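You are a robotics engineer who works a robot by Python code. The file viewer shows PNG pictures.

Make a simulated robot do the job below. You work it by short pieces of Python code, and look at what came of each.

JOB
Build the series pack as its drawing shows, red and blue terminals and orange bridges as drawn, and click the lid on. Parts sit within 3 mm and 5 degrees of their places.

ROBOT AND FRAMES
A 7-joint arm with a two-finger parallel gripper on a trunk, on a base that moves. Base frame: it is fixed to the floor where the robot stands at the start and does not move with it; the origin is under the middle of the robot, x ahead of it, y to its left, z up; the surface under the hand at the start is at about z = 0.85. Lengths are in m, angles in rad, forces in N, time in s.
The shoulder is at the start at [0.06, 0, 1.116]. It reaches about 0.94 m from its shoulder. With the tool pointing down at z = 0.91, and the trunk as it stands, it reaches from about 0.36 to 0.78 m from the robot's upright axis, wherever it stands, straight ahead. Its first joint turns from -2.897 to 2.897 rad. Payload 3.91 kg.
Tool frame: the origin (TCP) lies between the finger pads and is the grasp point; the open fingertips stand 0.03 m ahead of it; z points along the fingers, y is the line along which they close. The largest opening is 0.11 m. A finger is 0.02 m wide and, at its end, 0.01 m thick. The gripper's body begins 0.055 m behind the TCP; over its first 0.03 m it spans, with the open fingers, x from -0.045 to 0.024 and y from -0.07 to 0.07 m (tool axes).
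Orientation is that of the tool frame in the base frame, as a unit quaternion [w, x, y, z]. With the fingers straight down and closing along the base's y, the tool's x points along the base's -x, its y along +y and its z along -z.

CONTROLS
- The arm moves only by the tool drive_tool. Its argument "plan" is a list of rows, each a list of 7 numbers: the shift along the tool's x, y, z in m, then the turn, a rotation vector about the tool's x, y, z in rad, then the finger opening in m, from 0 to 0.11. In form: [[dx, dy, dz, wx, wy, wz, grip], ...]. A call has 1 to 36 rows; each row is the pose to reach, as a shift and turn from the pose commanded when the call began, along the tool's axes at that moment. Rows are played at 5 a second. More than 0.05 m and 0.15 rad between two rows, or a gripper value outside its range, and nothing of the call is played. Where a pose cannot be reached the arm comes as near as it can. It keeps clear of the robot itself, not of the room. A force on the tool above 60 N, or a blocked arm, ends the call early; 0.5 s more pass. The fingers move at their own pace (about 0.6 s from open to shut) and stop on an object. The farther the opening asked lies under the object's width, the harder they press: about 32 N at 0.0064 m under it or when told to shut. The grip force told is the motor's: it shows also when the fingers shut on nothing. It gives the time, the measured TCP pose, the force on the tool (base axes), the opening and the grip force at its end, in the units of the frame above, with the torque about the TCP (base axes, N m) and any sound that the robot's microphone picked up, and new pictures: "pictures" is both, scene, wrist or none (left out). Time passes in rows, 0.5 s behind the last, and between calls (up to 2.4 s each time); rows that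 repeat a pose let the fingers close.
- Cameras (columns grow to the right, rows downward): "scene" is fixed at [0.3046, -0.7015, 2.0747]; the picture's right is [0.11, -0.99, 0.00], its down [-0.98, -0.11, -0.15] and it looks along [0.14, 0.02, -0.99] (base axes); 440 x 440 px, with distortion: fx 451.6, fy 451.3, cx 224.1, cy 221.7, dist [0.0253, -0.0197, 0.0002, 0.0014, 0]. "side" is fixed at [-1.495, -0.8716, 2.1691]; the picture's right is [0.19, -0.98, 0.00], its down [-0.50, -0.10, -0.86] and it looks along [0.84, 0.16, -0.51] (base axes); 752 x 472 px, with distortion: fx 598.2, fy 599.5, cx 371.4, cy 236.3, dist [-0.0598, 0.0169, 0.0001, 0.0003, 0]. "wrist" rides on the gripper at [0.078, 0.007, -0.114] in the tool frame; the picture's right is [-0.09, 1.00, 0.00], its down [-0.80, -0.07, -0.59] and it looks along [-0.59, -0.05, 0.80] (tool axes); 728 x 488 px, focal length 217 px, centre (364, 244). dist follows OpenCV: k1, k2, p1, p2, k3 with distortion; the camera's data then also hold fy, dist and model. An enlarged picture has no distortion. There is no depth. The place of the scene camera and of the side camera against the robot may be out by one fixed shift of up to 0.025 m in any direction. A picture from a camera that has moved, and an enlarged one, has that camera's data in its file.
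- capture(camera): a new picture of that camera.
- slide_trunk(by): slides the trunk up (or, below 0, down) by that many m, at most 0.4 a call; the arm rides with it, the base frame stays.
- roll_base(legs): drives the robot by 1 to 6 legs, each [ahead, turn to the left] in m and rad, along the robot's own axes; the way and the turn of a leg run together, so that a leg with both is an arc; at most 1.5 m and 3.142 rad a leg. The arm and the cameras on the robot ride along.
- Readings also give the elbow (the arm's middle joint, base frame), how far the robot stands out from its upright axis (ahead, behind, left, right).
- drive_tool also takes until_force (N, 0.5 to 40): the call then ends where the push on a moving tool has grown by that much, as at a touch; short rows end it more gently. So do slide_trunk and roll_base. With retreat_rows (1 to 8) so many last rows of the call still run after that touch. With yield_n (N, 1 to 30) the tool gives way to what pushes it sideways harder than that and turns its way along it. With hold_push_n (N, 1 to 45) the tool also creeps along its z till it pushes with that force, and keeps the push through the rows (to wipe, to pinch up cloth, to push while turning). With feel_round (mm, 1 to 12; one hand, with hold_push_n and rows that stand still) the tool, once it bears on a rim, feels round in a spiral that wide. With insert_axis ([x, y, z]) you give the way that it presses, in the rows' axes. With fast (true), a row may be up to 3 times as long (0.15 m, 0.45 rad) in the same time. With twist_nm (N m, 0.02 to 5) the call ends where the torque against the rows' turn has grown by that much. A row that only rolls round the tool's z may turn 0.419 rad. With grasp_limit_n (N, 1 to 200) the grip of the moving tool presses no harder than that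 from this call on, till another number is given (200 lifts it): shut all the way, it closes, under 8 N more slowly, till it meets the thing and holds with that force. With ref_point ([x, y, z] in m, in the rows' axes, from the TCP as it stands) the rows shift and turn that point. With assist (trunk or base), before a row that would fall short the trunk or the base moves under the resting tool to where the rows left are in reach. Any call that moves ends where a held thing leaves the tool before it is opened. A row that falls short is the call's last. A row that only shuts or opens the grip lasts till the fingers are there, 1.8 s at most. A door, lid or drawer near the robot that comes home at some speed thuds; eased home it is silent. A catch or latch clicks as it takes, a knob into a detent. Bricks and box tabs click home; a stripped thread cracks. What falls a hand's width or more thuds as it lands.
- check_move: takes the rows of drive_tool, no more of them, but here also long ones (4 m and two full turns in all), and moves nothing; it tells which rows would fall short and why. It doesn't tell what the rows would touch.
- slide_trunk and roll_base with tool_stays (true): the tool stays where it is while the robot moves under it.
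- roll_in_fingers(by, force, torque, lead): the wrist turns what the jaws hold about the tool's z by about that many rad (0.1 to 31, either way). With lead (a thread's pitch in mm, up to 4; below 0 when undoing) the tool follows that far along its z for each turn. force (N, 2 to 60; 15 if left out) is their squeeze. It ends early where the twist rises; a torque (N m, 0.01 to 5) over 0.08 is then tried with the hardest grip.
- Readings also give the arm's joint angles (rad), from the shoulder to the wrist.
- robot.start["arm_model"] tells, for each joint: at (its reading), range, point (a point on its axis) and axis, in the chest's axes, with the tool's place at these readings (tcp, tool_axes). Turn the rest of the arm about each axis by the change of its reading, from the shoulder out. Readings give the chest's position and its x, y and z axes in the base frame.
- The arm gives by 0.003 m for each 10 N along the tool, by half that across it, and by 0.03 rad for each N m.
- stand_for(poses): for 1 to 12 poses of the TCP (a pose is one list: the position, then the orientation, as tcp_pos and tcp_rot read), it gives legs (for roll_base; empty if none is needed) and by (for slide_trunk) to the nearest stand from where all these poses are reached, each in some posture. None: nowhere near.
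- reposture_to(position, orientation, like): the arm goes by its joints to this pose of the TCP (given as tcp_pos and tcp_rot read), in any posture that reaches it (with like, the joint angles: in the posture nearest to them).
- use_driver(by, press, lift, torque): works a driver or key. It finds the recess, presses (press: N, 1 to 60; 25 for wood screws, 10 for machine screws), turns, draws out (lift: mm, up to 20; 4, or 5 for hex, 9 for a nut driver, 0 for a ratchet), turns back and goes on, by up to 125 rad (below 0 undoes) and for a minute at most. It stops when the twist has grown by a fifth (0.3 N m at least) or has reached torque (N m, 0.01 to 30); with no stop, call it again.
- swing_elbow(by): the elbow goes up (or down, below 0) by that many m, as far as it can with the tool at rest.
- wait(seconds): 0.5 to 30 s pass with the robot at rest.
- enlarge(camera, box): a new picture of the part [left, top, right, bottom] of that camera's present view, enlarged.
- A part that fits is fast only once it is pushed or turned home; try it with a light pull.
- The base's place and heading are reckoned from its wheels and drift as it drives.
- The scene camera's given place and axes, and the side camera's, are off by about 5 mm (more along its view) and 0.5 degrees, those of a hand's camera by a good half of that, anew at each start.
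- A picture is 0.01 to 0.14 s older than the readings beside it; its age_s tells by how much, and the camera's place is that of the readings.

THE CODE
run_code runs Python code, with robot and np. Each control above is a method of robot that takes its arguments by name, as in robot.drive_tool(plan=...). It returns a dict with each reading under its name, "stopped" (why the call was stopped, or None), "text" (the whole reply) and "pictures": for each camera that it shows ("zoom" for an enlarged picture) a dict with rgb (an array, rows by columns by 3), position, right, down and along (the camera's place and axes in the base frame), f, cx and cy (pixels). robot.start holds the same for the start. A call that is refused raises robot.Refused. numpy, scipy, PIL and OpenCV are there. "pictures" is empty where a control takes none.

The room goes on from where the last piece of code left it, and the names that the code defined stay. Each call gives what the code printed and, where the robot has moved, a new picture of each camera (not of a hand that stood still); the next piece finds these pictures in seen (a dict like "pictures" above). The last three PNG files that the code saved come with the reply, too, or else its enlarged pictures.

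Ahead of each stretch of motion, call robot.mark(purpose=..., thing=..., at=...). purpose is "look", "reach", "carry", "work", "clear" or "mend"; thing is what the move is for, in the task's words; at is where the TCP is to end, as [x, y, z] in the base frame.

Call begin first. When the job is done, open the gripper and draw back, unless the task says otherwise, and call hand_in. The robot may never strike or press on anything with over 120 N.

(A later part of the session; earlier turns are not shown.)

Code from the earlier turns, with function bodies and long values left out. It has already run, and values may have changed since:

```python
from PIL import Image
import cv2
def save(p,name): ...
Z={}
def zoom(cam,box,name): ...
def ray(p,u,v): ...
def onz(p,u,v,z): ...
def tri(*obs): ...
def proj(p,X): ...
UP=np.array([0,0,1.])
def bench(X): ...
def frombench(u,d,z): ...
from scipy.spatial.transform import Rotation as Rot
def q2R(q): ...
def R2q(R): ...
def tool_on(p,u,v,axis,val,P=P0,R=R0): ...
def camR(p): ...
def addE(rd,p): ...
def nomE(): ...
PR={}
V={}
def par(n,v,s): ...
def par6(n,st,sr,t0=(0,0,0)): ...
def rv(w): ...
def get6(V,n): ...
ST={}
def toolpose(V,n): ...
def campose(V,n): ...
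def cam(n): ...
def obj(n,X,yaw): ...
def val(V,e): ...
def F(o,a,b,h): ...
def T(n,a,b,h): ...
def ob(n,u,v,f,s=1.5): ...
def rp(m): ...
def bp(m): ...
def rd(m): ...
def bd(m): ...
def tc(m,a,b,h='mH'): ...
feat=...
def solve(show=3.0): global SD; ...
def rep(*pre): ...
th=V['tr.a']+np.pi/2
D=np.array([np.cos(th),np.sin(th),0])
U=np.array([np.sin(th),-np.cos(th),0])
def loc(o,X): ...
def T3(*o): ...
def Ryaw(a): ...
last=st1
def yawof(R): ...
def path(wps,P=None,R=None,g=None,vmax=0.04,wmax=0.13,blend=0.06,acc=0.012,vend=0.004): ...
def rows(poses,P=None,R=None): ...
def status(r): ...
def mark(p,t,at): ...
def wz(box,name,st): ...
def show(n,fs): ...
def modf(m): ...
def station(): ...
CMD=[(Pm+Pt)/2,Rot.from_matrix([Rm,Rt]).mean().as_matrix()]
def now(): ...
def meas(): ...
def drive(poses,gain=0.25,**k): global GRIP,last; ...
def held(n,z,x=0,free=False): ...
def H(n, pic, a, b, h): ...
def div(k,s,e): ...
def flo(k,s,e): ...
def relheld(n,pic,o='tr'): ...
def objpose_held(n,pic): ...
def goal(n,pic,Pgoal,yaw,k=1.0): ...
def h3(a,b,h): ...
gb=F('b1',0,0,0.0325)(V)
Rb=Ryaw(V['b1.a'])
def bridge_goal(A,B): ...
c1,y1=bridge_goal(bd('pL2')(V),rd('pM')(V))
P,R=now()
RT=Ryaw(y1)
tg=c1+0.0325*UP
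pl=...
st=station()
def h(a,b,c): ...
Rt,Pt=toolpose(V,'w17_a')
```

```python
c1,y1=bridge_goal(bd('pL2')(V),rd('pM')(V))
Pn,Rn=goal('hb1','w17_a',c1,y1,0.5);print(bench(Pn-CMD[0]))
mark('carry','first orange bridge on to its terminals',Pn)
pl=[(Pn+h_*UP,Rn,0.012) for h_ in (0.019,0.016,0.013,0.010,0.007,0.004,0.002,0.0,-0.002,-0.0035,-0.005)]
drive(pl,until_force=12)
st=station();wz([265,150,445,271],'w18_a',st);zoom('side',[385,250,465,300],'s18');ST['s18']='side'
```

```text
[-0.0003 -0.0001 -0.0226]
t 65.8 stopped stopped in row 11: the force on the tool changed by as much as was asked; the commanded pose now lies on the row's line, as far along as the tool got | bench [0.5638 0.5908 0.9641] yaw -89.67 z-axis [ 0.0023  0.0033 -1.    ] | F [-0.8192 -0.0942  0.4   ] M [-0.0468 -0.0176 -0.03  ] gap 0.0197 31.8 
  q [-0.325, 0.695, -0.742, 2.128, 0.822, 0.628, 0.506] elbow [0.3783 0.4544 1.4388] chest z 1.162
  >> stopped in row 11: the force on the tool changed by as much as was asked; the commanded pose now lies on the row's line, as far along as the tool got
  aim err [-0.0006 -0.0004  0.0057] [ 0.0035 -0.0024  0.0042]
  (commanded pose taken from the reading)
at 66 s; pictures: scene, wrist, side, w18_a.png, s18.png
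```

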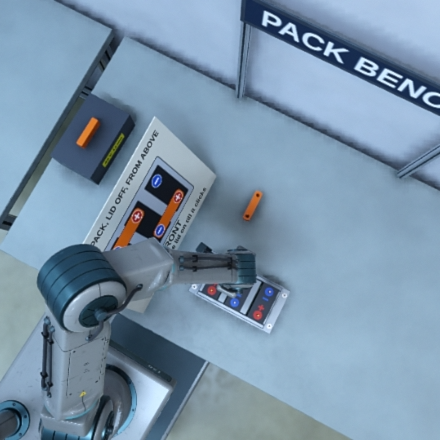

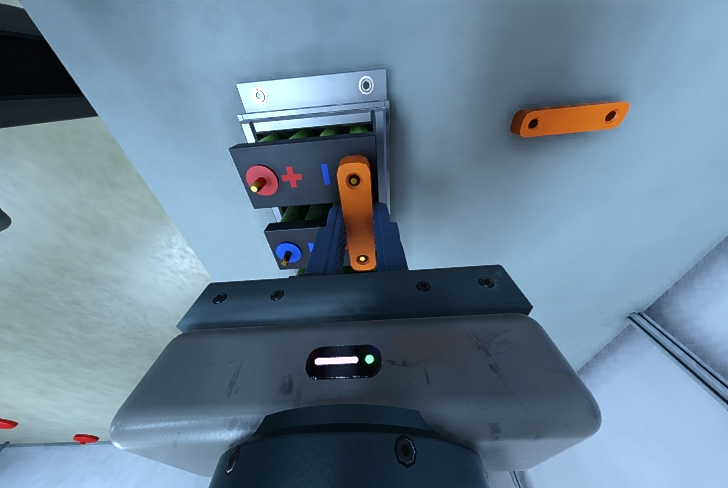

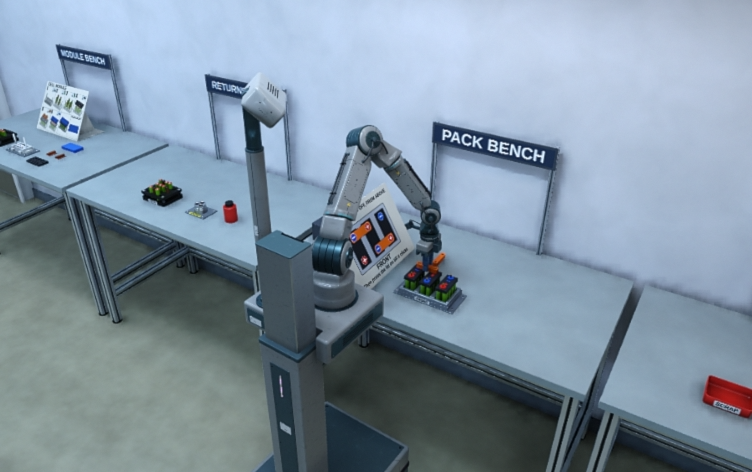

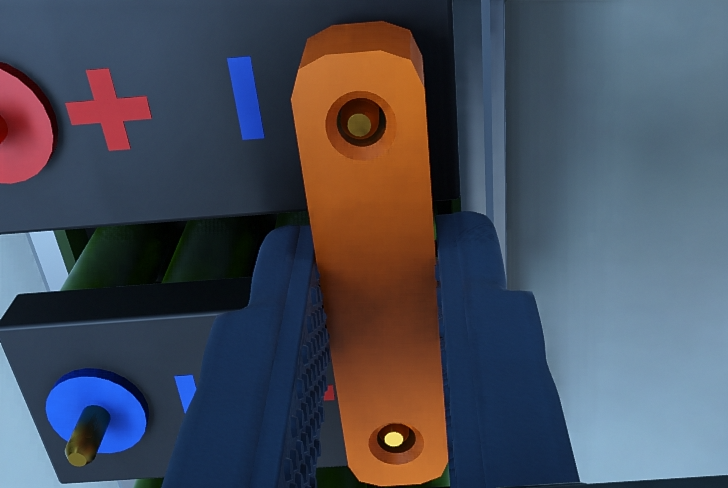

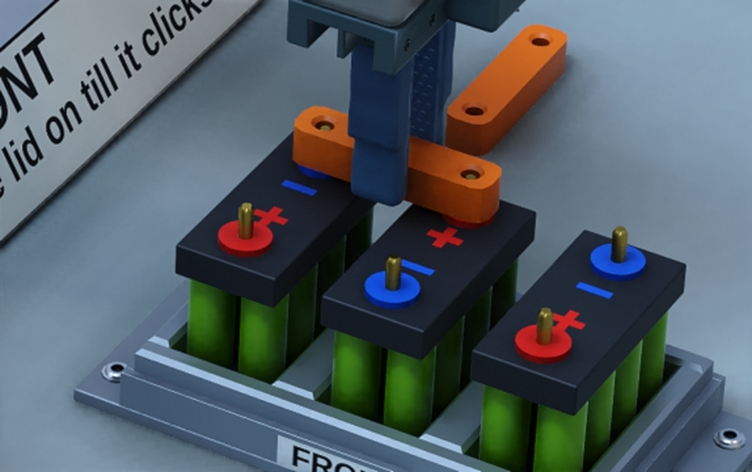

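```python
print(proj(cam('s18'),np.array([bd('pL2')(V),rd('pM')(V)])+V['bH']*UP))
CMD[:]=[np.r_[Pn[:2],0.9638],Rot.from_matrix([Rn,meas()[1]]).mean().as_matrix()]
P,R=now()
mark('clear','first orange bridge',P+0.04*UP)
drive([(P,R,0.036)],gain=0.3)
gb=F('b2',0,0,0.0325)(V);Rb=Ryaw(V['b2.a'])
P,R=now()
mark('reach','second orange bridge',gb)
pl=path([(np.r_[P[:2],1.015],R,0.036),(np.r_[gb[:2],1.005],Ryaw(th-0.35),0.045),(gb+0.035*UP,Rb,None)],blend=0.05,vmax=0.035)
drive(pl)
st=station();wz([270,130,440,244],'w19_a',st);show('w19_a',{'n':feat['b2 h near'],'f':feat['b2 h far']})
zoom('side',[385,250,465,300],'s19');ST['s19']='side'
```

```text
[[324.9518 127.073 ]
 [471.2196 176.3013]]
t 66.4 stopped None | bench [0.5638 0.5909 0.9639] yaw -89.67 z-axis [ 0.0028  0.0005 -1.    ] | F [ 1.2282  0.9957 -0.5   ] M [0.   0.   0.03] gap 0.0357 0.0 
  q [-0.326, 0.695, -0.742, 2.128, 0.822, 0.63, 0.508] elbow [0.3783 0.4544 1.4388] chest z 1.1621
  >> mean force: [0.14, 0.02, 0.14]
  aim err [-0.0005 -0.0003  0.0001] [-0.001  -0.0017  0.0021]
t 70.1 stopped None | bench [0.5234 0.78   0.9158] yaw 0.56 z-axis [-0.0009 -0.0063 -1.    ] | F [-0.7834 -1.0422  0.7   ] M [-0.0129  0.0058  0.01  ] gap 0.0445 0.0 
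  q [-0.12, 0.984, -0.37, 1.449, 0.436, 0.798, -0.469] elbow [0.4175 0.5302 1.3436] chest z 1.1626
  aim err [ 0.0002  0.0002 -0.0015] [-0.0063  0.0009 -0.0028]
n [371.1 153.9]
f [403.3 456.3]
at 70 s; pictures: scene, wrist, side, w19_a.png, s19.png
```

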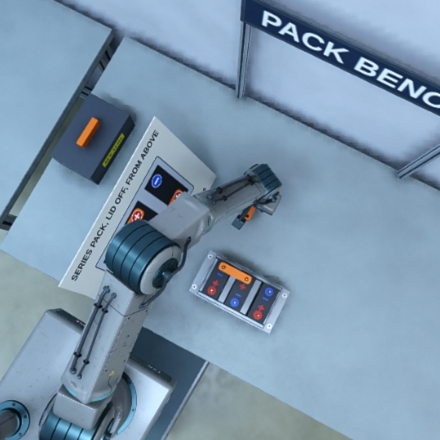

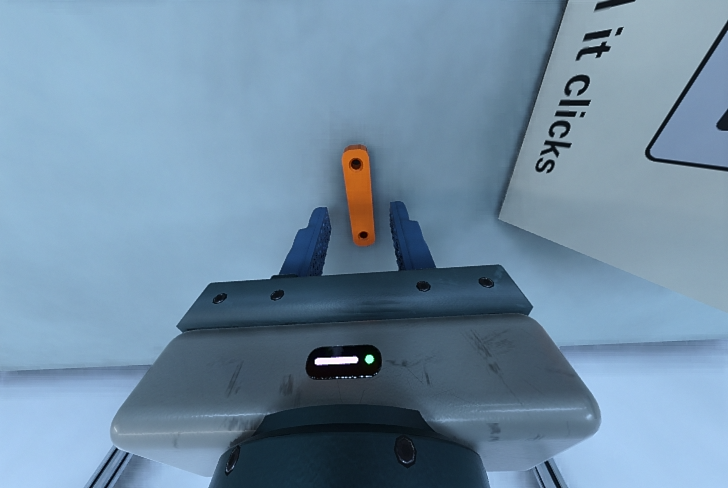

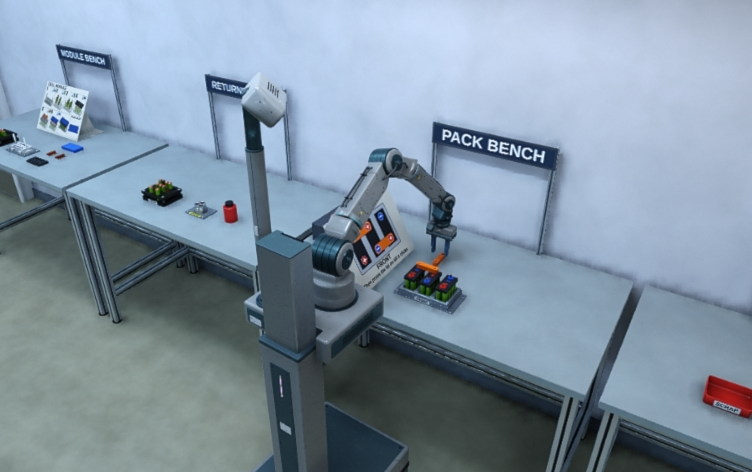

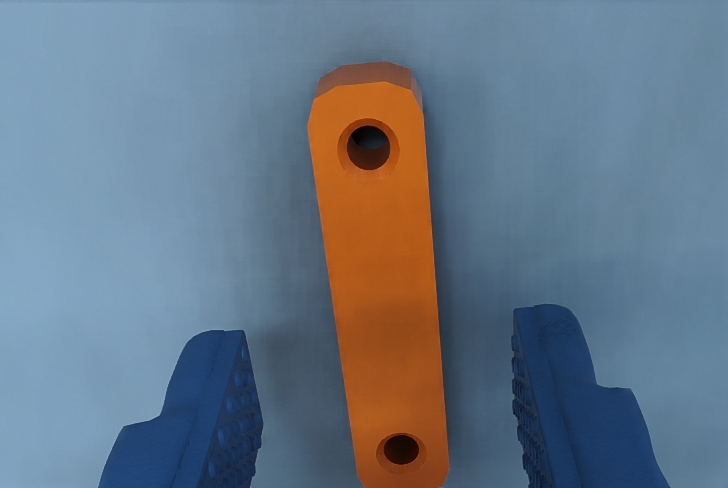

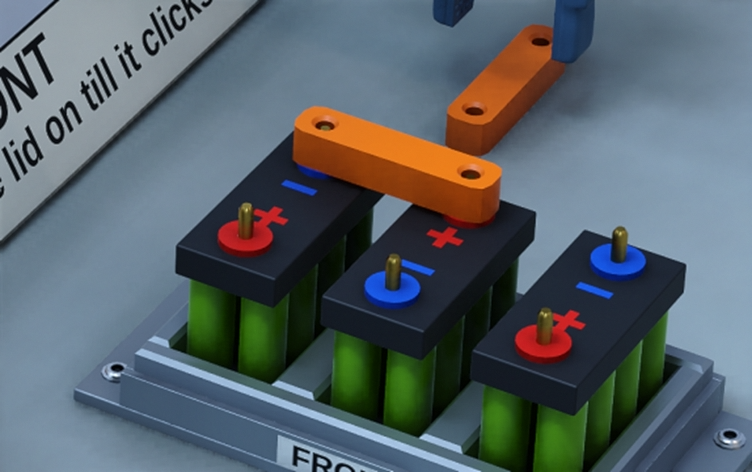

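```python
show('s19',{'n':feat['b2 h near'],'f':feat['b2 h far']})
for a in [('w19_a',368,150.5,feat['b2 h near']),('w19_a',401.5,453,feat['b2 h far'])]: ob(*a)
solve()
im=Z['s19']['rgb'][10:260,270:580];Image.fromarray(cv2.resize(im,None,fx=3,fy=3,interpolation=cv2.INTER_CUBIC)).save('s19c.png')
gb=F('b2',0,0,0.0325)(V);Rb=Ryaw(V['b2.a'])
Rt,Pt=toolpose(V,'w19_a');print('tool fit',bench(Pt),'cmd',bench(CMD[0]),'goal',bench(gb))
CMD[0]=(CMD[0]+Pt)/2
mark('reach','second orange bridge',gb)
pl=path([(gb,Rb,0.040)],vmax=0.015,vend=0.002)+[(gb,Rb,0.040),(gb,Rb,0.012)]
drive(pl)
if abs(last['finger_gap']-0.0197)<0.002 and last['stopped'] is None:
    c2,y2=bridge_goal(bd('pM')(V),rd('pR')(V))
    P,R=now();RT=Ryaw(y2);tg=c2+0.0325*UP
    mark('carry','second orange bridge to the front terminals of the middle and right modules',tg)
    pl=path([(P+0.03*UP,R,0.012),(np.r_[P[:2],1.03]-0.04*D+0.015*U,Ryaw(th-0.5),None),(np.r_[tg[:2],1.03],RT,None),(tg+0.0235*UP,None,None)],blend=0.05,vmax=0.035)
    drive(pl)
    st=station();wz([310,130,520,271],'w20_a',st)
    zoom('side',[385,250,465,300],'s20');ST['s20']='side'
```

```text
n [474.4 109.1]
f [540.5  40. ]
rms 0.5244428467609236
tool fit [0.5237 0.7799 0.9151] cmd [0.5232 0.7799 0.9169] goal [0.5233 0.7797 0.8822]
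t 71.8 stopped None | bench [0.5237 0.7799 0.8835] yaw 0.56 z-axis [-0.0036 -0.0027 -1.    ] | F [-0.4335  0.5849  0.9   ] M [ 0.0187  0.007  -0.02  ] gap 0.0199 25.2 
  q [-0.103, 1.044, -0.344, 1.431, 0.449, 0.747, -0.482] elbow [0.42   0.5391 1.3234] chest z 1.1626
  >> mean force: [0.16, -0.04, 0.2]
  aim err [0.0004 0.0002 0.0013] [-0.0027  0.0036 -0.0044]
t 75.6 stopped None | bench [0.6271 0.5283 0.9872] yaw -90.75 z-axis [ 0.0016 -0.0011 -1.    ] | F [-0.3392 -0.2343 -0.2   ] M [-0.0129  0.0058 -0.01  ] gap 0.0199 26.1 
  q [-0.173, 0.593, -0.787, 2.222, 0.747, 0.614, 0.358] elbow [0.4245 0.4292 1.4632] chest z 1.1628
  aim err [-0.0017  0.0013  0.0007] [-0.0011 -0.0016 -0.0024]
at 76 s; pictures: scene, wrist, side, s19c.png, w20_a.png, s20.png
```

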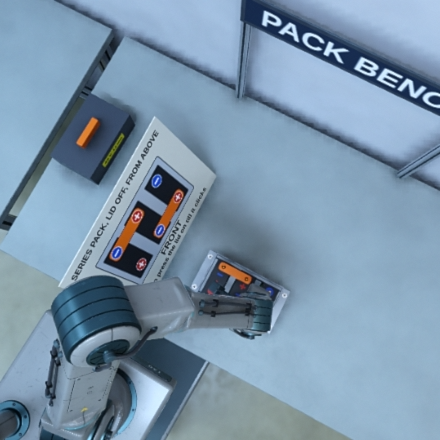

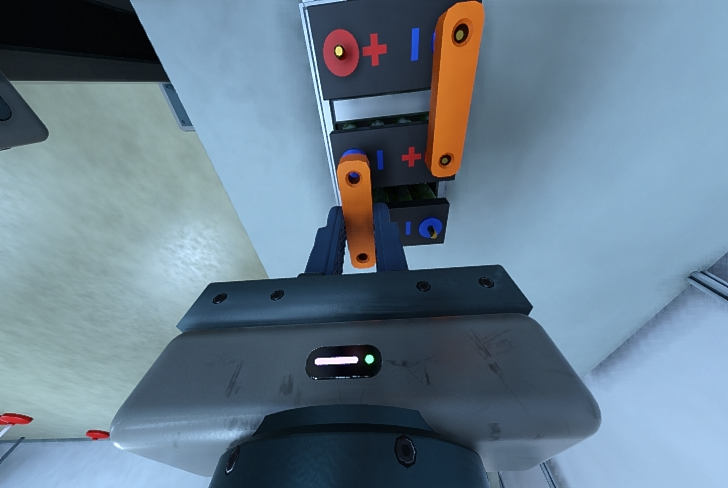

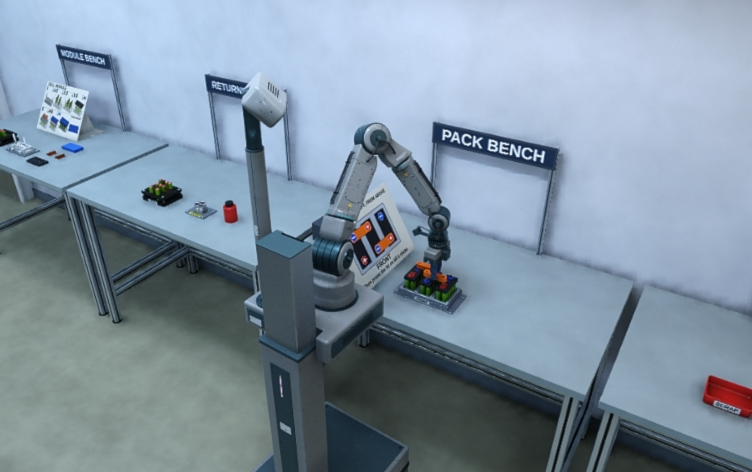

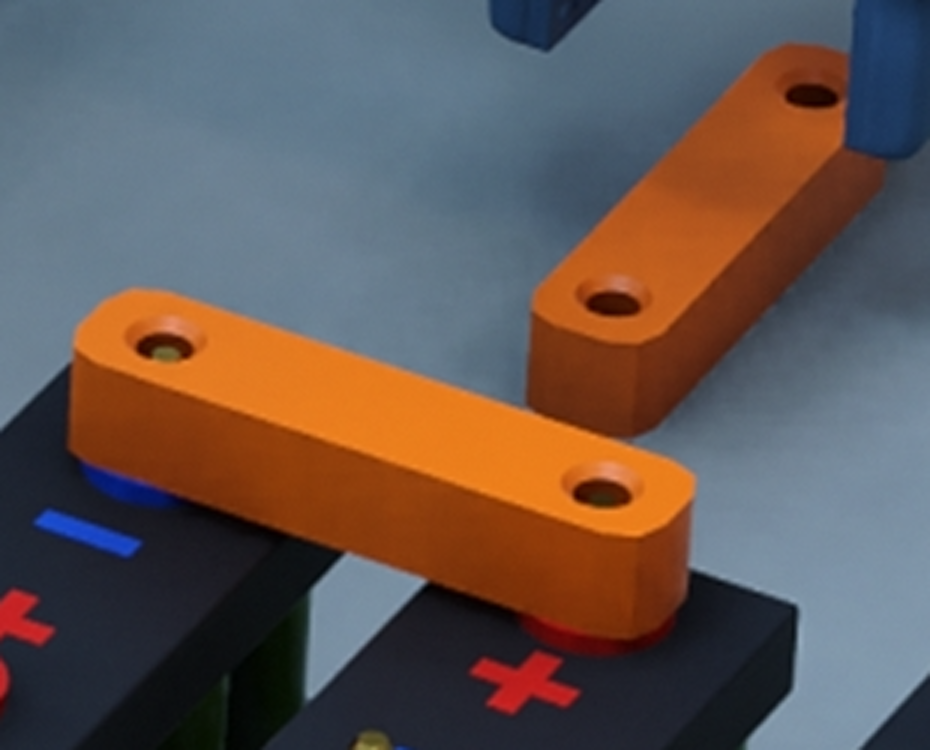

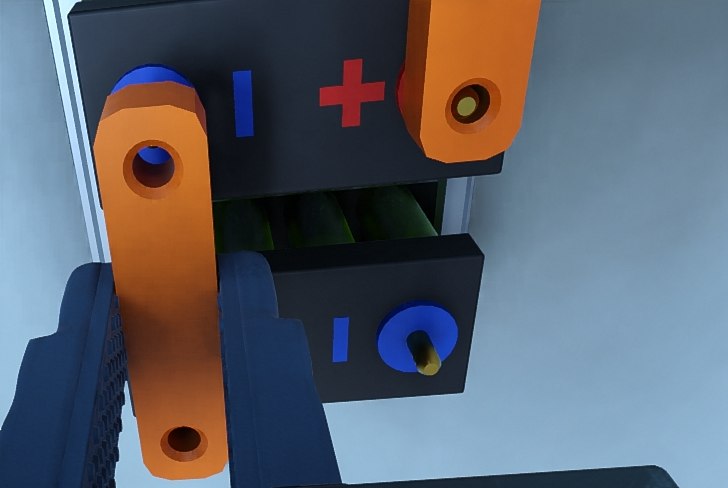

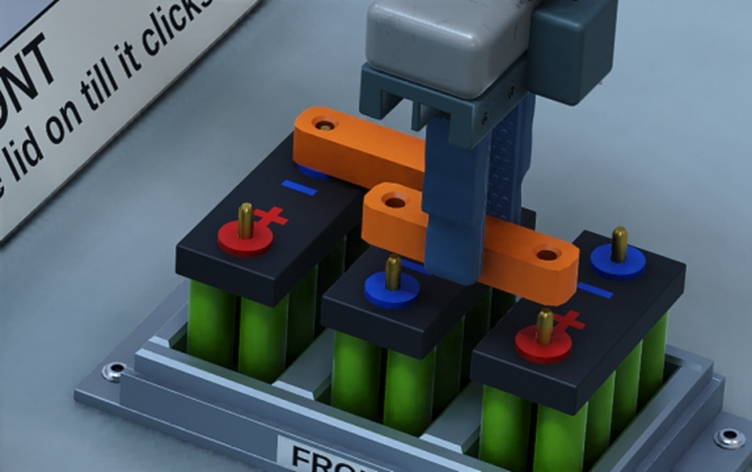

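```python
PR['bH']=(0.016,0.0003)
held('hb2',0.0325);PR['hb2.ry']=(0,0.008);PR['hb2.tz']=(0.0335,0.002)
def h(a,b,c): return H('hb2','w20_a',a,b,c)
for a in [('w20_a',153,169.5,h('-mp',0,'bH')),('w20_a',184,443,h('mp',0,'bH')),('w20_a',467.5,106,rp('pM')),('w20_a',430.5,369.5,bp('pR')),('w20_a',417,340,bd('pR')),('w20_a',485,255,tc('pR',1,1)),('w20_a',464,393,tc('pR',1,-1)),('w20_a',500,173,tc('pM',-1,1)),('w20_a',68,14,tc('pM',1,-1)),
('s20',395.5,200,h('-mp',0,'bH')),('s20',547,252,h('mp',0,'bH'))]: ob(*a)
solve();rep('st20','hb2','wr','bH','z0');relheld('hb2','w20_a')
print('hole-pin',bench(h('-mp',0,0)(V)-bp('pM')(V)),bench(h('mp',0,0)(V)-rp('pR')(V)))
Rt,Pt=toolpose(V,'w20_a');print('tool fit',bench(Pt),'read',bench(meas()[0]),'cmd',bench(CMD[0]))
```

```text
rms 0.5271774919419385
 off 17 s_br [412. 399.] [-1.5486  2.7244]
st20.tx=-0.0002(0.0004) st20.rx=-0.0003(0.0019) st20.ty=-0.0007(0.0004) st20.ry=0.0001(0.0019) st20.tz=-0.0002(0.0005) st20.rz=-0.0006(0.0018)
hb2.tx=0.0010(0.0004) hb2.rx=-0.0000(0.0049) hb2.ty=-0.0000(0.0002) hb2.ry=-0.0020(0.0064) hb2.tz=0.0335(0.0008) hb2.rz=-0.0004(0.0040)
wr.tx=0.0015(0.0004) wr.rx=-0.0042(0.0007) wr.ty=0.0032(0.0001) wr.ry=0.0014(0.0011) wr.tz=-0.0002(0.0007) wr.rz=-0.0050(0.0010)
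bH=0.0156(0.0003)
z0=0.8494(0.0008)
bottom centre in tr [ 0.0301 -0.0309  0.1039] long axis [ 0.9999 -0.0126  0.0035] up [-0.0034  0.0038  1.    ]
hole-pin [-0.0017  0.0012  0.0091] [-0.002   0.0014  0.0089]
tool fit [0.6279 0.5284 0.9868] read [0.6271 0.5283 0.9872] cmd [0.6284 0.5273 0.9867]
at 76 s; pictures: none, as the robot has not moved
```

```python
c2,y2=bridge_goal(bd('pM')(V),rd('pR')(V))
Pn,Rn=goal('hb2','w20_a',c2-0.0002*U+0.0002*D,y2,0.5);print(bench(Pn-CMD[0]))
mark('carry','second orange bridge on to its terminals',Pn)
pl=[(Pn+h_*UP,Rn,0.012) for h_ in (0.020,0.017,0.014,0.011,0.008,0.005,0.002,0.0,-0.002,-0.0035,-0.005)]
drive(pl,until_force=12)
st=station();wz([310,130,520,271],'w21_a',st);zoom('side',[385,250,465,300],'s21');ST['s21']='side'
zoom('scene',[42,88,142,188],'t21_lid');ST['t21_lid']='scene'
```

```text
[ 0.0017 -0.0012 -0.0229]
t 78.4 stopped stopped in row 11: the force on the tool changed by as much as was asked; the commanded pose now lies on the row's line, as far along as the tool got | bench [0.6291 0.5249 0.9648] yaw -90.59 z-axis [-0.001   0.0056 -1.    ] | F [-0.8776 -0.223   0.8   ] M [ 0.    0.   -0.01] gap 0.0199 25.6 
  q [-0.12, 0.635, -0.733, 2.232, 0.836, 0.569, 0.271] elbow [0.4363 0.4439 1.4503] chest z 1.1623
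  >> stopped in row 11: the force on the tool changed by as much as was asked; the commanded pose now lies on the row's line, as far along as the tool got
  aim err [-0.0011 -0.0013  0.006 ] [ 0.0039 -0.0003  0.0026]
  (commanded pose taken from the reading)
at 78 s; pictures: scene, wrist, side, w21_a.png, s21.png, t21_lid.png
```

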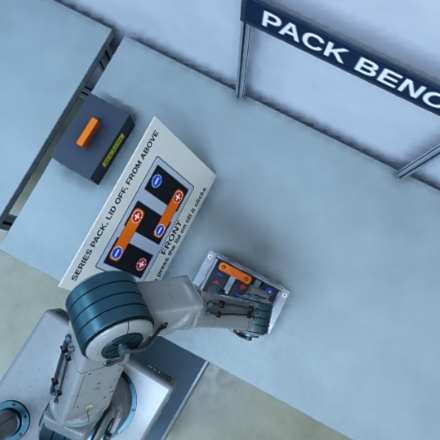

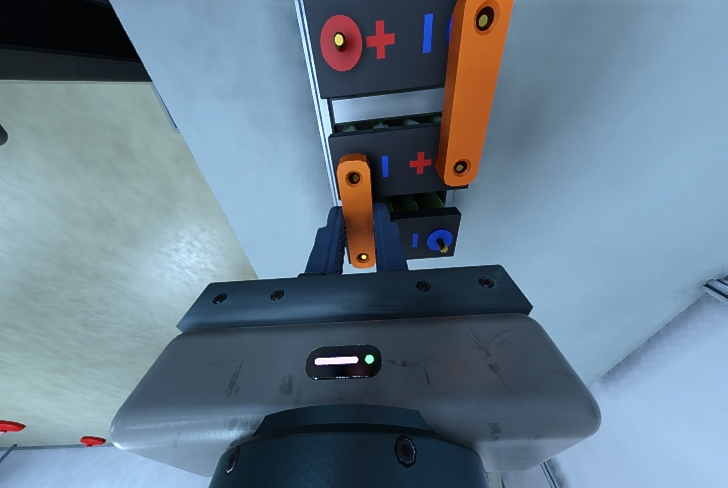

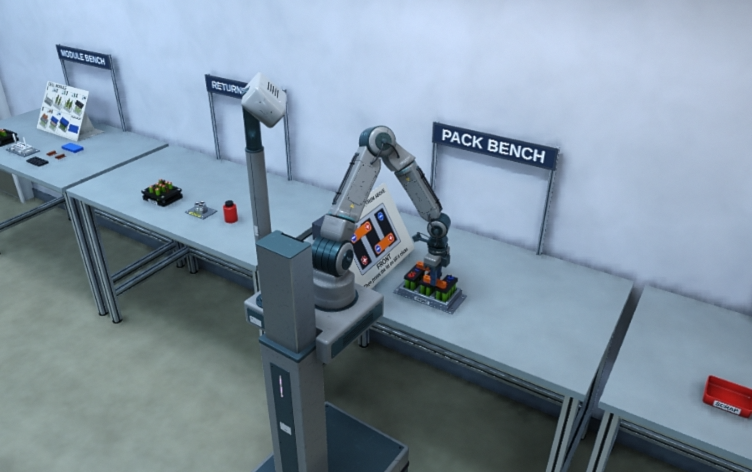

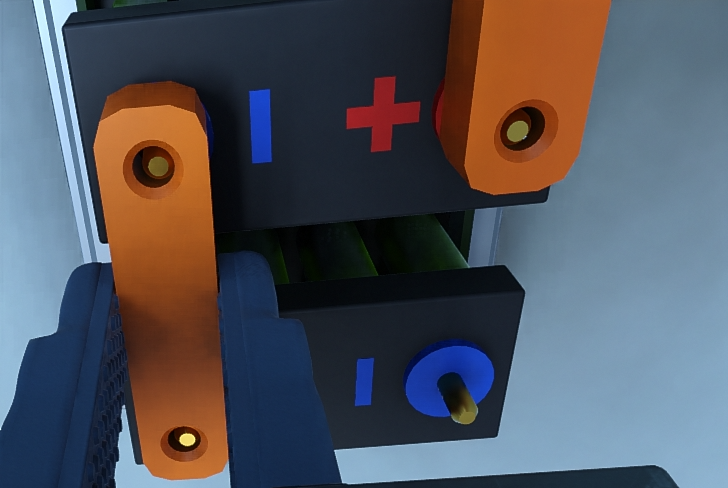

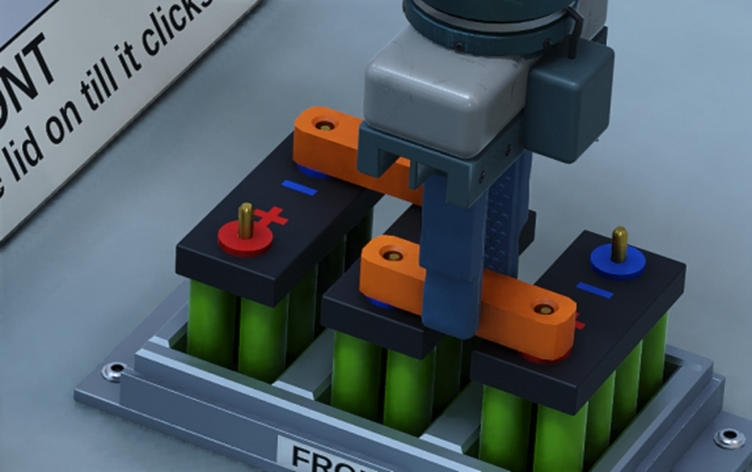

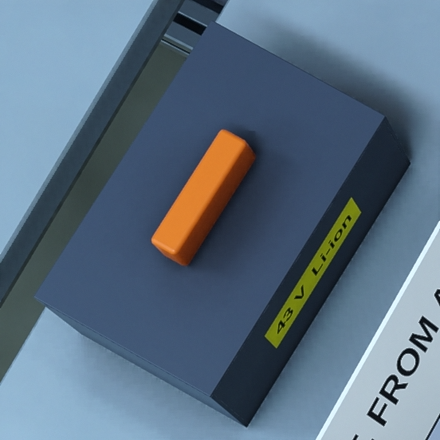

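```python
CMD[:]=[np.r_[(Pn[:2]+meas()[0][:2])/2,0.9645],Rot.from_matrix([Rn,meas()[1]]).mean().as_matrix()]
P,R=now()
mark('clear','second orange bridge',P+0.04*UP)
drive([(P,R,0.036)],gain=0.3)
gl=F('lid',0,0,V['lH']+0.032)(V);Rl=Ryaw(V['lid.a'])
P,R=now()
mark('reach','lid by its handle',gl)
pl=path([(np.r_[P[:2],1.03],R,0.036),(frombench(0.44,0.59,1.205),None,None),(np.r_[gl[:2],1.205]-0.02*D,Rl,0.05),(gl+0.09*UP,Rl,None),(gl+0.045*UP,Rl,None)],blend=0.07,vmax=0.04)
for p in pl: print(bench(p[0]),round(np.degrees(yawof(p[1])-th)))
c=robot.check_move(plan=rows(pl));print(c['text'])
if 'every row' in c['text']:
    drive(pl)
    st=station();wz([190,30,540,265],'w22_a',st)
    zoom('side',[385,255,475,315],'s22');ST['s22']='side';zoom('scene',[190,241,295,346],'t22');ST['t22']='scene'
    show('w22_a',{str((a,b)):F('lid',a,b,'lH') for a in ('lL','-lL') for b in ('lW','-lW')})
```

```text
t 78.9 stopped None | bench [0.629  0.525  0.9646] yaw -90.59 z-axis [-0.0005  0.0028 -1.    ] | F [ 0.5271 -0.5497 -0.1   ] M [-0.0117 -0.0258  0.04  ] gap 0.0355 0.0 
  q [-0.12, 0.635, -0.733, 2.231, 0.836, 0.569, 0.271] elbow [0.4363 0.4439 1.4503] chest z 1.1624
  >> mean force: [-0.42, -0.2, 0.33]
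  aim err [-0.0006 -0.0005  0.0001] [-0.0008 -0.0007  0.0013]
[0.6294 0.5253 0.9749] -91
[0.6294 0.5253 0.9963] -91
[0.6206 0.5283 1.0271] -91
[0.5983 0.536  1.0573] -86
[0.5716 0.5451 1.0835] -81
[0.5442 0.5544 1.1088] -76
[0.5168 0.5638 1.1341] -70
[0.4893 0.5732 1.1594] -65
[0.4597 0.5832 1.1817] -59
[0.4264 0.5945 1.1969] -54
[0.3906 0.6066 1.2042] -49
[0.3542 0.6188 1.205 ] -43
[0.3177 0.631  1.205 ] -38
[0.2813 0.6433 1.205 ] -33
[0.2448 0.6555 1.205 ] -27
[0.2083 0.6678 1.205 ] -22
[0.1719 0.68   1.205 ] -17
[0.1354 0.6922 1.205 ] -11
[0.0994 0.7048 1.2011] -6
[0.0711 0.7171 1.1795] -2
[0.061  0.7252 1.1437] -2
[0.0608 0.7302 1.1056] -2
[0.0608 0.7346 1.0674] -2
[0.0608 0.7371 1.0359] -2
[0.0608 0.7373 1.0155] -2
[0.0608 0.7373 1.0061] -2
every row is in reach
t 84.5 stopped None | bench [0.0617 0.7394 1.0083] yaw -1.89 z-axis [ 0.0003 -0.002  -1.    ] | F [-0.5038  0.7721  0.5   ] M [0.0281 0.0106 0.02  ] gap 0.0503 0.0 
  q [-0.894, 1.011, -0.503, 1.126, 0.471, 1.115, 0.367] elbow [0.1865 0.4338 1.3354] chest z 1.1631
  aim err [0.001  0.0021 0.0022] [-0.002  -0.0003  0.0014]
('lL', 'lW') [479.1 486. ]
('lL', '-lW') [265.5 499.4]
('-lL', 'lW') [525.7   3.3]
('-lL', '-lW') [136.6  46.3]
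at 84 s; pictures: scene, wrist, side, w22_a.png, s22.png, t22.png
```

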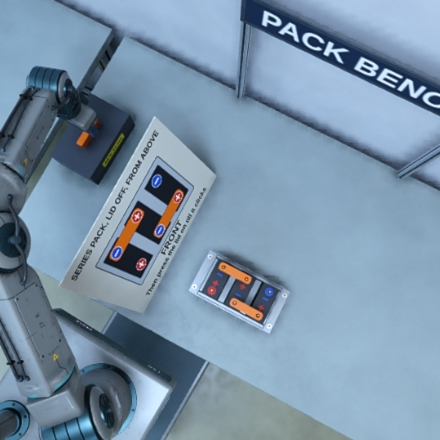

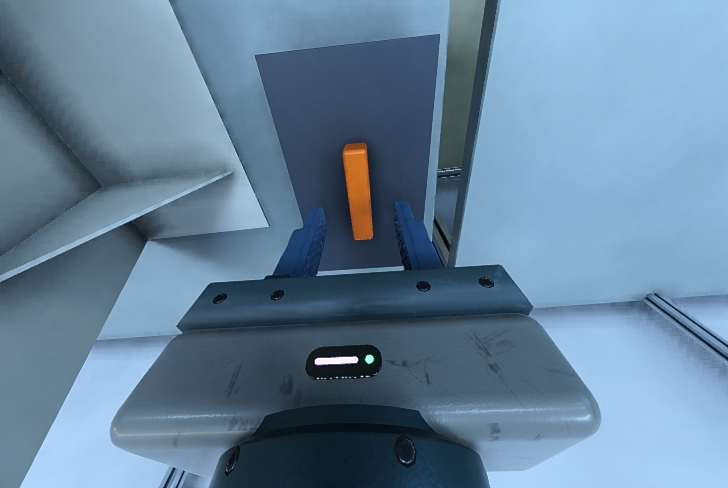

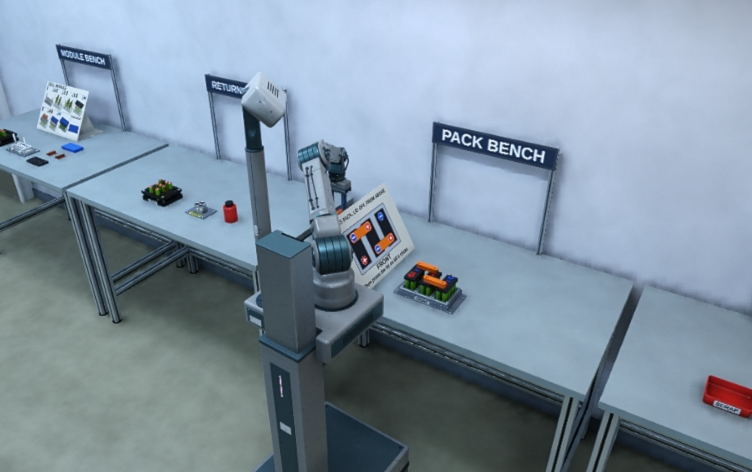

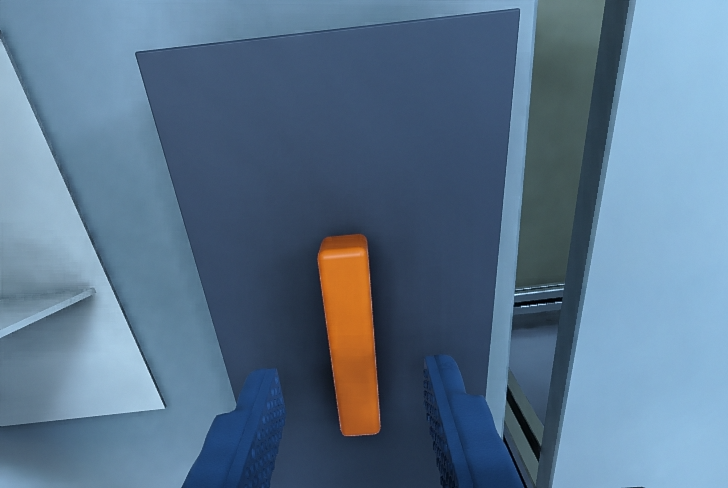

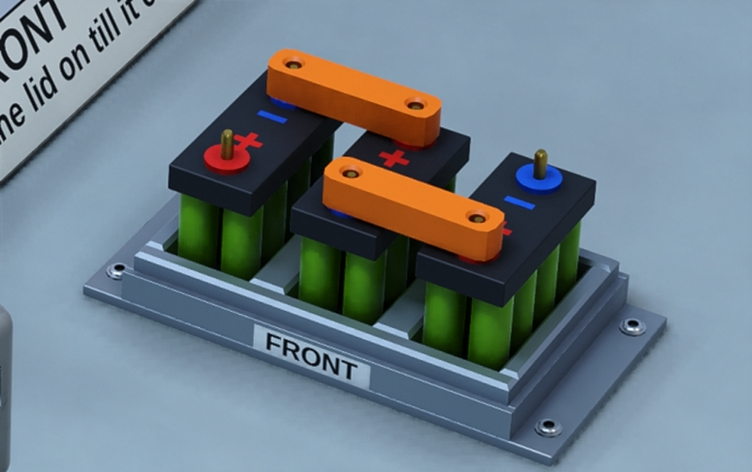

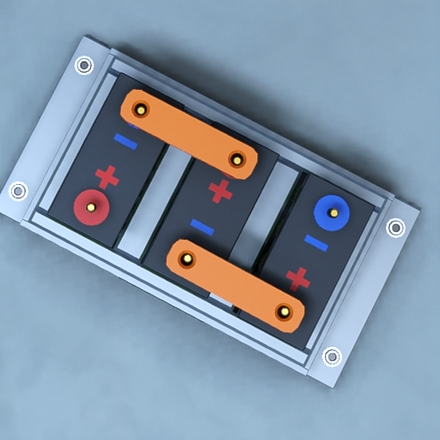

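```python
for a in [('w22_a',135,53,F('lid','-lL','-lW','lH')),('w22_a',520,9,F('lid','-lL','lW','lH'))]: ob(*a)
solve();rep('lid','st22','lL','lW','lH')
for uv in [(318,259),(370,254),(341,436),(381,433)]: print('handle',loc('lid',onz(cam('w22_a'),*uv,V['z0']+V['lH']+0.025)))
gl=F('lid',0,0,V['lH']+0.0325)(V);Rl=Ryaw(V['lid.a'])
Rt,Pt=toolpose(V,'w22_a');print('tool fit',bench(Pt),'cmd',bench(CMD[0]),'goal',bench(gl))
CMD[0]=(CMD[0]+Pt)/2
mark('reach','lid by its handle',gl)
pl=path([(gl,Rl,0.042)],vmax=0.015,vend=0.002)+[(gl,Rl,0.042),(gl,Rl,0.0)]
drive(pl)
st=station();wz([170,30,550,285],'w23_a',st)
```

```text
rms 0.5267575959375966
 off 17 s_br [412. 399.] [-1.565   2.7642]
lid.x=0.6689(0.0005) lid.y=-0.3167(0.0005) lid.a=-0.3940(0.0018)
st22.tx=-0.0005(0.0005) st22.rx=0.0007(0.0020) st22.ty=0.0010(0.0005) st22.ry=0.0004(0.0019) st22.tz=0.0002(0.0006) st22.rz=-0.0009(0.0018)
lL=0.0992(0.0003)
lW=0.0614(0.0002)
lH=0.0796(0.0004)
handle [-0.0373 -0.0088  0.1046]
handle [-0.0374  0.0096  0.1046]
handle [ 0.0396 -0.0092  0.1046]
handle [0.0395 0.009  0.1046]
tool fit [0.0612 0.7399 1.0067] cmd [0.061  0.7378 1.0066] goal [0.0611 0.7376 0.9615]
t 86.1 stopped None | bench [0.0616 0.738  0.9625] yaw -1.89 z-axis [ 0.0026 -0.0036 -1.    ] | F [ 0.2343 -0.3392  0.6   ] M [-0.0245 -0.1054 -0.02  ] gap 0.0177 32.1 
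  q [-0.883, 1.068, -0.475, 1.141, 0.483, 1.04, 0.358] elbow [0.1757 0.4413 1.3168] chest z 1.1631
  >> mean force: [0.4, 0.34, -0.16]
  aim err [0.0005 0.0005 0.001 ] [-0.0036 -0.0026  0.0015]
at 86 s; pictures: scene, wrist, side, w23_a.png
```

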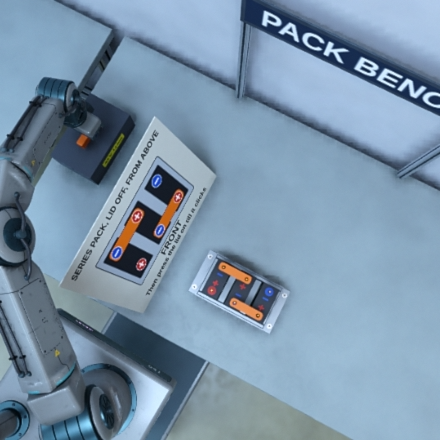

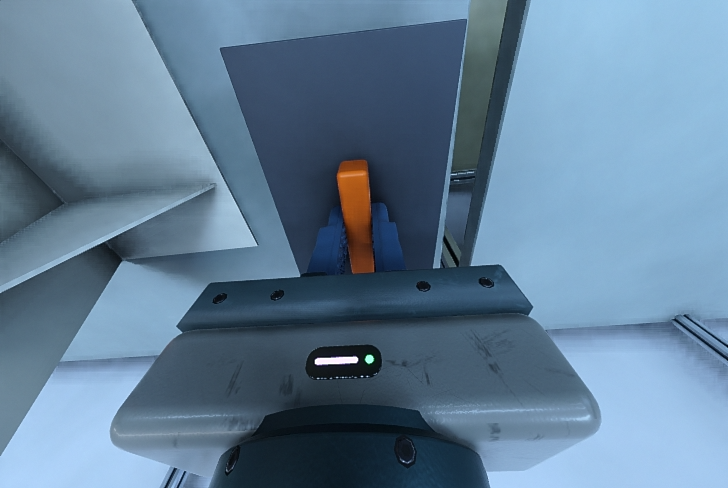

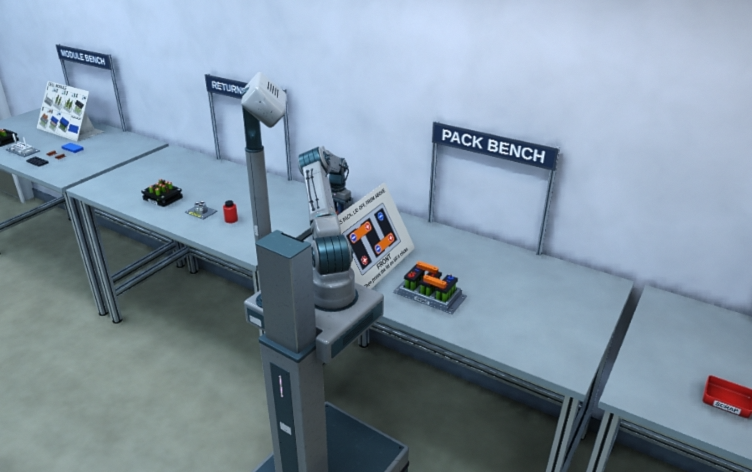

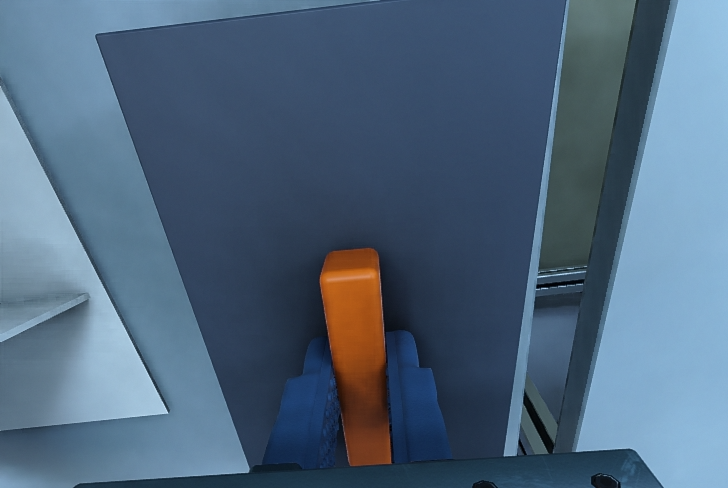

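```python
P,R=now();RT=Ryaw(V['tr.a']);tg=F('tr',0,0,0.021+0.112)(V)
mark('carry','lid to the pack',tg)
pl=path([(P+0.05*UP,R,0.0),(frombench(0.06,0.60,1.285),R,None),(np.r_[tg[:2],1.285],RT,None),(F('tr',0,0,0.097+0.018+0.112)(V),RT,None)],blend=0.09,vmax=0.036,acc=0.010)
for p in pl: print(bench(p[0]),round(np.degrees(yawof(p[1])-th)))
c=robot.check_move(plan=rows(pl));print(len(pl),c['text'])
if 'every row' in c['text'] and len(pl)<=36:
    drive(pl)
    st=station();wz([170,10,550,265],'w24_a',st)
    zoom('side',[360,220,500,315],'s24');ST['s24']='side';zoom('scene',[185,236,305,356],'t24');ST['t24']='scene'
```

```text
[0.0612 0.7377 0.9715] -2
[0.0612 0.7375 0.9909] -2
[0.0611 0.73   1.0191] -2
[0.061  0.7166 1.0517] -2
[0.0609 0.7014 1.0837] -2
[0.0608 0.6855 1.1154] -2
[0.0606 0.6695 1.1471] -2
[0.0605 0.6536 1.1787] -2
[0.0605 0.6376 1.2103] -2
[0.0664 0.6216 1.2412] -2
[0.0851 0.6071 1.2671] -3
[0.1158 0.5976 1.2814] -9
[0.1506 0.5931 1.285 ] -15
[0.186  0.5904 1.285 ] -21
[0.2213 0.5877 1.285 ] -27
[0.2567 0.585  1.285 ] -33
[0.292  0.5823 1.285 ] -40
[0.3273 0.5796 1.285 ] -46
[0.3627 0.577  1.285 ] -52
[0.398  0.5743 1.285 ] -58
[0.4333 0.5716 1.285 ] -64
[0.4687 0.5689 1.285 ] -71
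[0.504  0.5662 1.285 ] -77
[0.5391 0.5635 1.2815] -83
[0.5705 0.5611 1.266 ] -89
[0.5902 0.5596 1.2371] -90
[0.5966 0.5591 1.2024] -90
[0.5968 0.5591 1.1669] -90
[0.5968 0.5591 1.1318] -90
[0.5968 0.5591 1.1036] -90
[0.5968 0.5591 1.0852] -90
[0.5968 0.5591 1.0764] -90
32 every row is in reach
t 93.0 stopped None | bench [0.5968 0.5578 1.0758] yaw -90.02 z-axis [-0.0056 -0.001  -1.    ] | F [ 0.5271 -0.5497 -2.6   ] M [ 0.007  -0.0187 -0.03  ] gap 0.0177 32.1 
  q [-0.424, 0.445, -0.972, 2.129, 0.513, 0.82, 0.648] elbow [0.3875 0.3765 1.4945] chest z 1.1628
  aim err [ 0.     -0.0013 -0.0006] [-0.001   0.0056 -0.0011]
at 93 s; pictures: scene, wrist, side, w24_a.png, s24.png, t24.png
```

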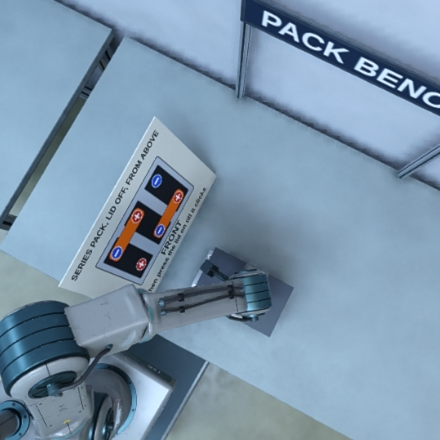

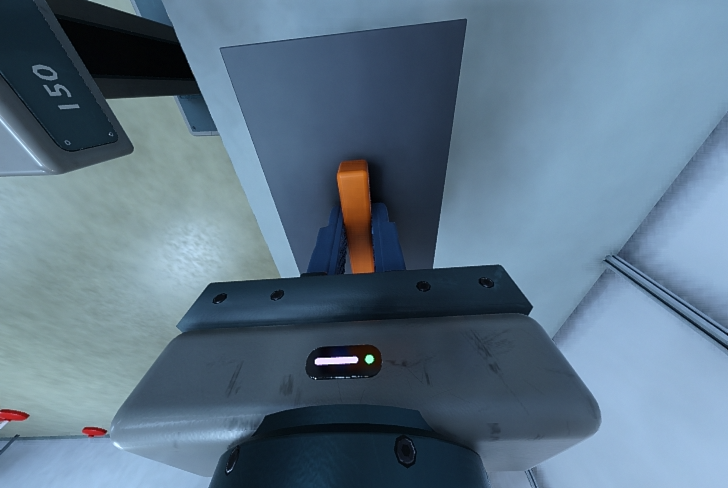

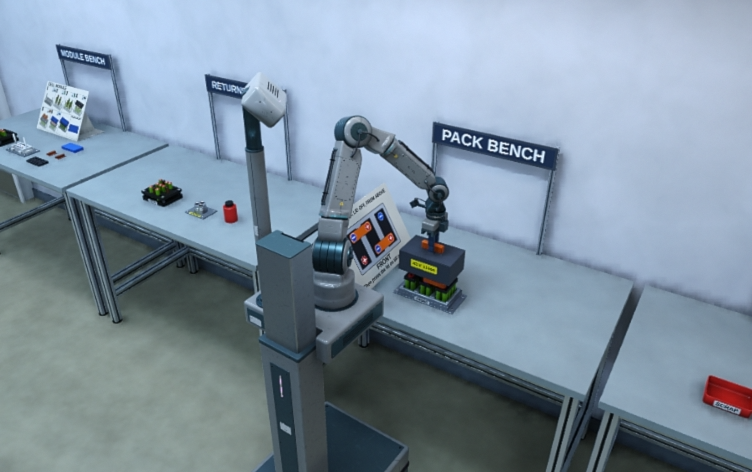

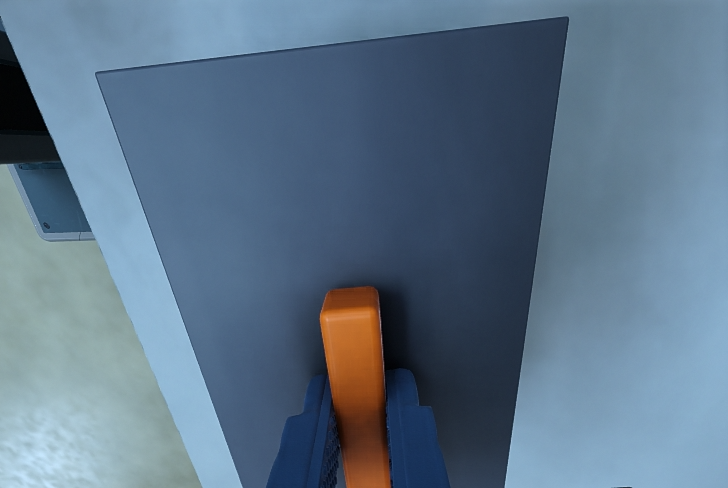

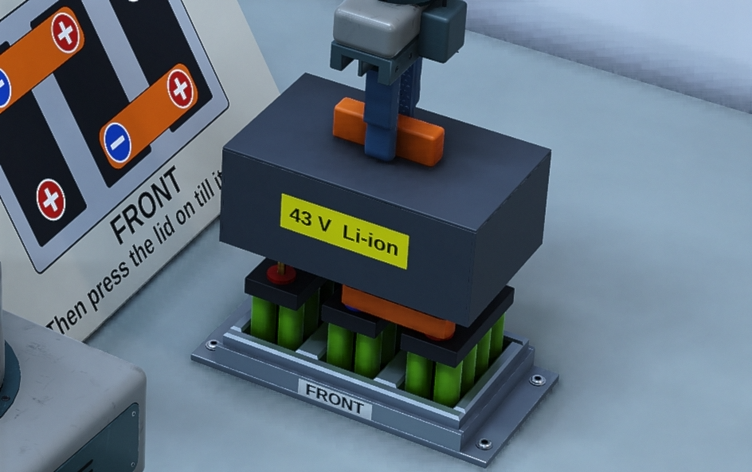

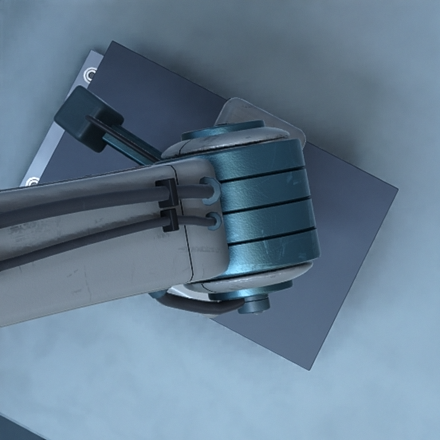

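```python
held('hl',0.112);PR['hl.ty']=(0,0.001);PR['hl.rx']=(0,0.008)
def h(a,b,c): return H('hl','w24_a',a,b,c)
for a in [('w24_a',95,73,h('-lL','-lW','lH')),('w24_a',569,16,h('-lL','lW','lH')),
('s24',222,147,h('-lL','-lW','lH')),('s24',305,72,h('-lL','lW','lH')),('s24',551,149,h('lL','lW','lH')),('s24',476,230,h('lL','-lW','lH')),('s24',219,240,h('-lL','-lW',0)),('s24',469,327,h('lL','-lW',0)),('s24',543,242,h('lL','lW',0)),
('s24',212,343.5,feat['tray screw FL']),('s24',538,379,feat['tray screw BR']),('s24',485,443,feat['tray screw FR']),
('t24',112,40,h('-lL','lW','lH')),('t24',399,188,h('lL','lW','lH')),('t24',309,371,h('lL','-lW','lH'))]: ob(*a)
solve();rep('st24','hl');relheld('hl','w24_a')
Rt,Pt=toolpose(V,'w24_a');print('tool fit',bench(Pt),'read',bench(meas()[0]),'cmd',bench(CMD[0]))
X,e=T3(('w13_a',176,87),('s13',511,410));print('ledge',loc('tr',X),e)
X,e=T3(('w5_a',506,36),('s5',122,271));print('ledge',loc('tr',X),e)
print('rim outer',loc('tr',onz(cam('w13_a'),188,87,V['z0']+0.028)),loc('tr',onz(cam('w5_a'),491,41,V['z0']+0.028)))
```

```text
rms 0.5228147143961634
 off 17 s_br [412. 399.] [-1.5492  2.8457]
st24.tx=-0.0001(0.0005) st24.rx=-0.0001(0.0020) st24.ty=-0.0003(0.0004) st24.ry=-0.0002(0.0020) st24.tz=0.0000(0.0006) st24.rz=-0.0000(0.0018)
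hl.tx=0.0008(0.0005) hl.rx=-0.0025(0.0054) hl.ty=0.0003(0.0004) hl.ry=-0.0047(0.0048) hl.tz=0.1121(0.0010) hl.rz=-0.0016(0.0024)
bottom centre in tr [-0.001   0.0002  0.1134] long axis [ 1.      0.0015 -0.0001] up [ 0.0001 -0.0033  1.    ]
tool fit [0.597  0.559  1.0748] read [0.5968 0.5578 1.0758] cmd [0.5968 0.5588 1.0762]
ledge [ 0.0998 -0.0586  0.0199] [0.0009, 0.0009]
ledge [-0.1016 -0.0585  0.018 ] [0.0009, 0.0009]
rim outer [ 0.0965 -0.0587  0.028 ] [-0.0967 -0.0585  0.028 ]
at 93 s; pictures: none, as the robot has not moved
```

```python
Pn,Rn=goal('hl','w24_a',F('tr',0,0,0.037)(V),V['tr.a'],0.6);print(bench(Pn-CMD[0]))
mark('carry','lid on to the tray',Pn-0.017*UP)
pl=path([(Pn+0.05*UP,Rn,0.0),(Pn,Rn,0.0)],vmax=0.014,acc=0.005,vend=0.002)
drive(pl)
st=station();wz([200,5,490,199],'w25_a',st)
zoom('side',[375,240,490,315],'s25');ST['s25']='side';zoom('scene',[185,236,305,356],'t25');ST['t25']='scene'
```

```text
[ 0.001   0.     -0.0764]
t 95.0 stopped None | bench [0.5975 0.5569 0.9989] yaw -90.02 z-axis [-0.0056 -0.001  -1.    ] | F [ 0.3744  0.1407 -2.2   ] M [-0.0339 -0.0234  0.03  ] gap 0.0177 32.4 
  q [-0.281, 0.593, -0.81, 2.178, 0.723, 0.663, 0.473] elbow [0.3978 0.428  1.463 ] chest z 1.1627
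  aim err [-0.0003 -0.002  -0.0009] [0.0012 0.0042 0.0001]
at 95 s; pictures: scene, wrist, side, w25_a.png, s25.png, t25.png
```

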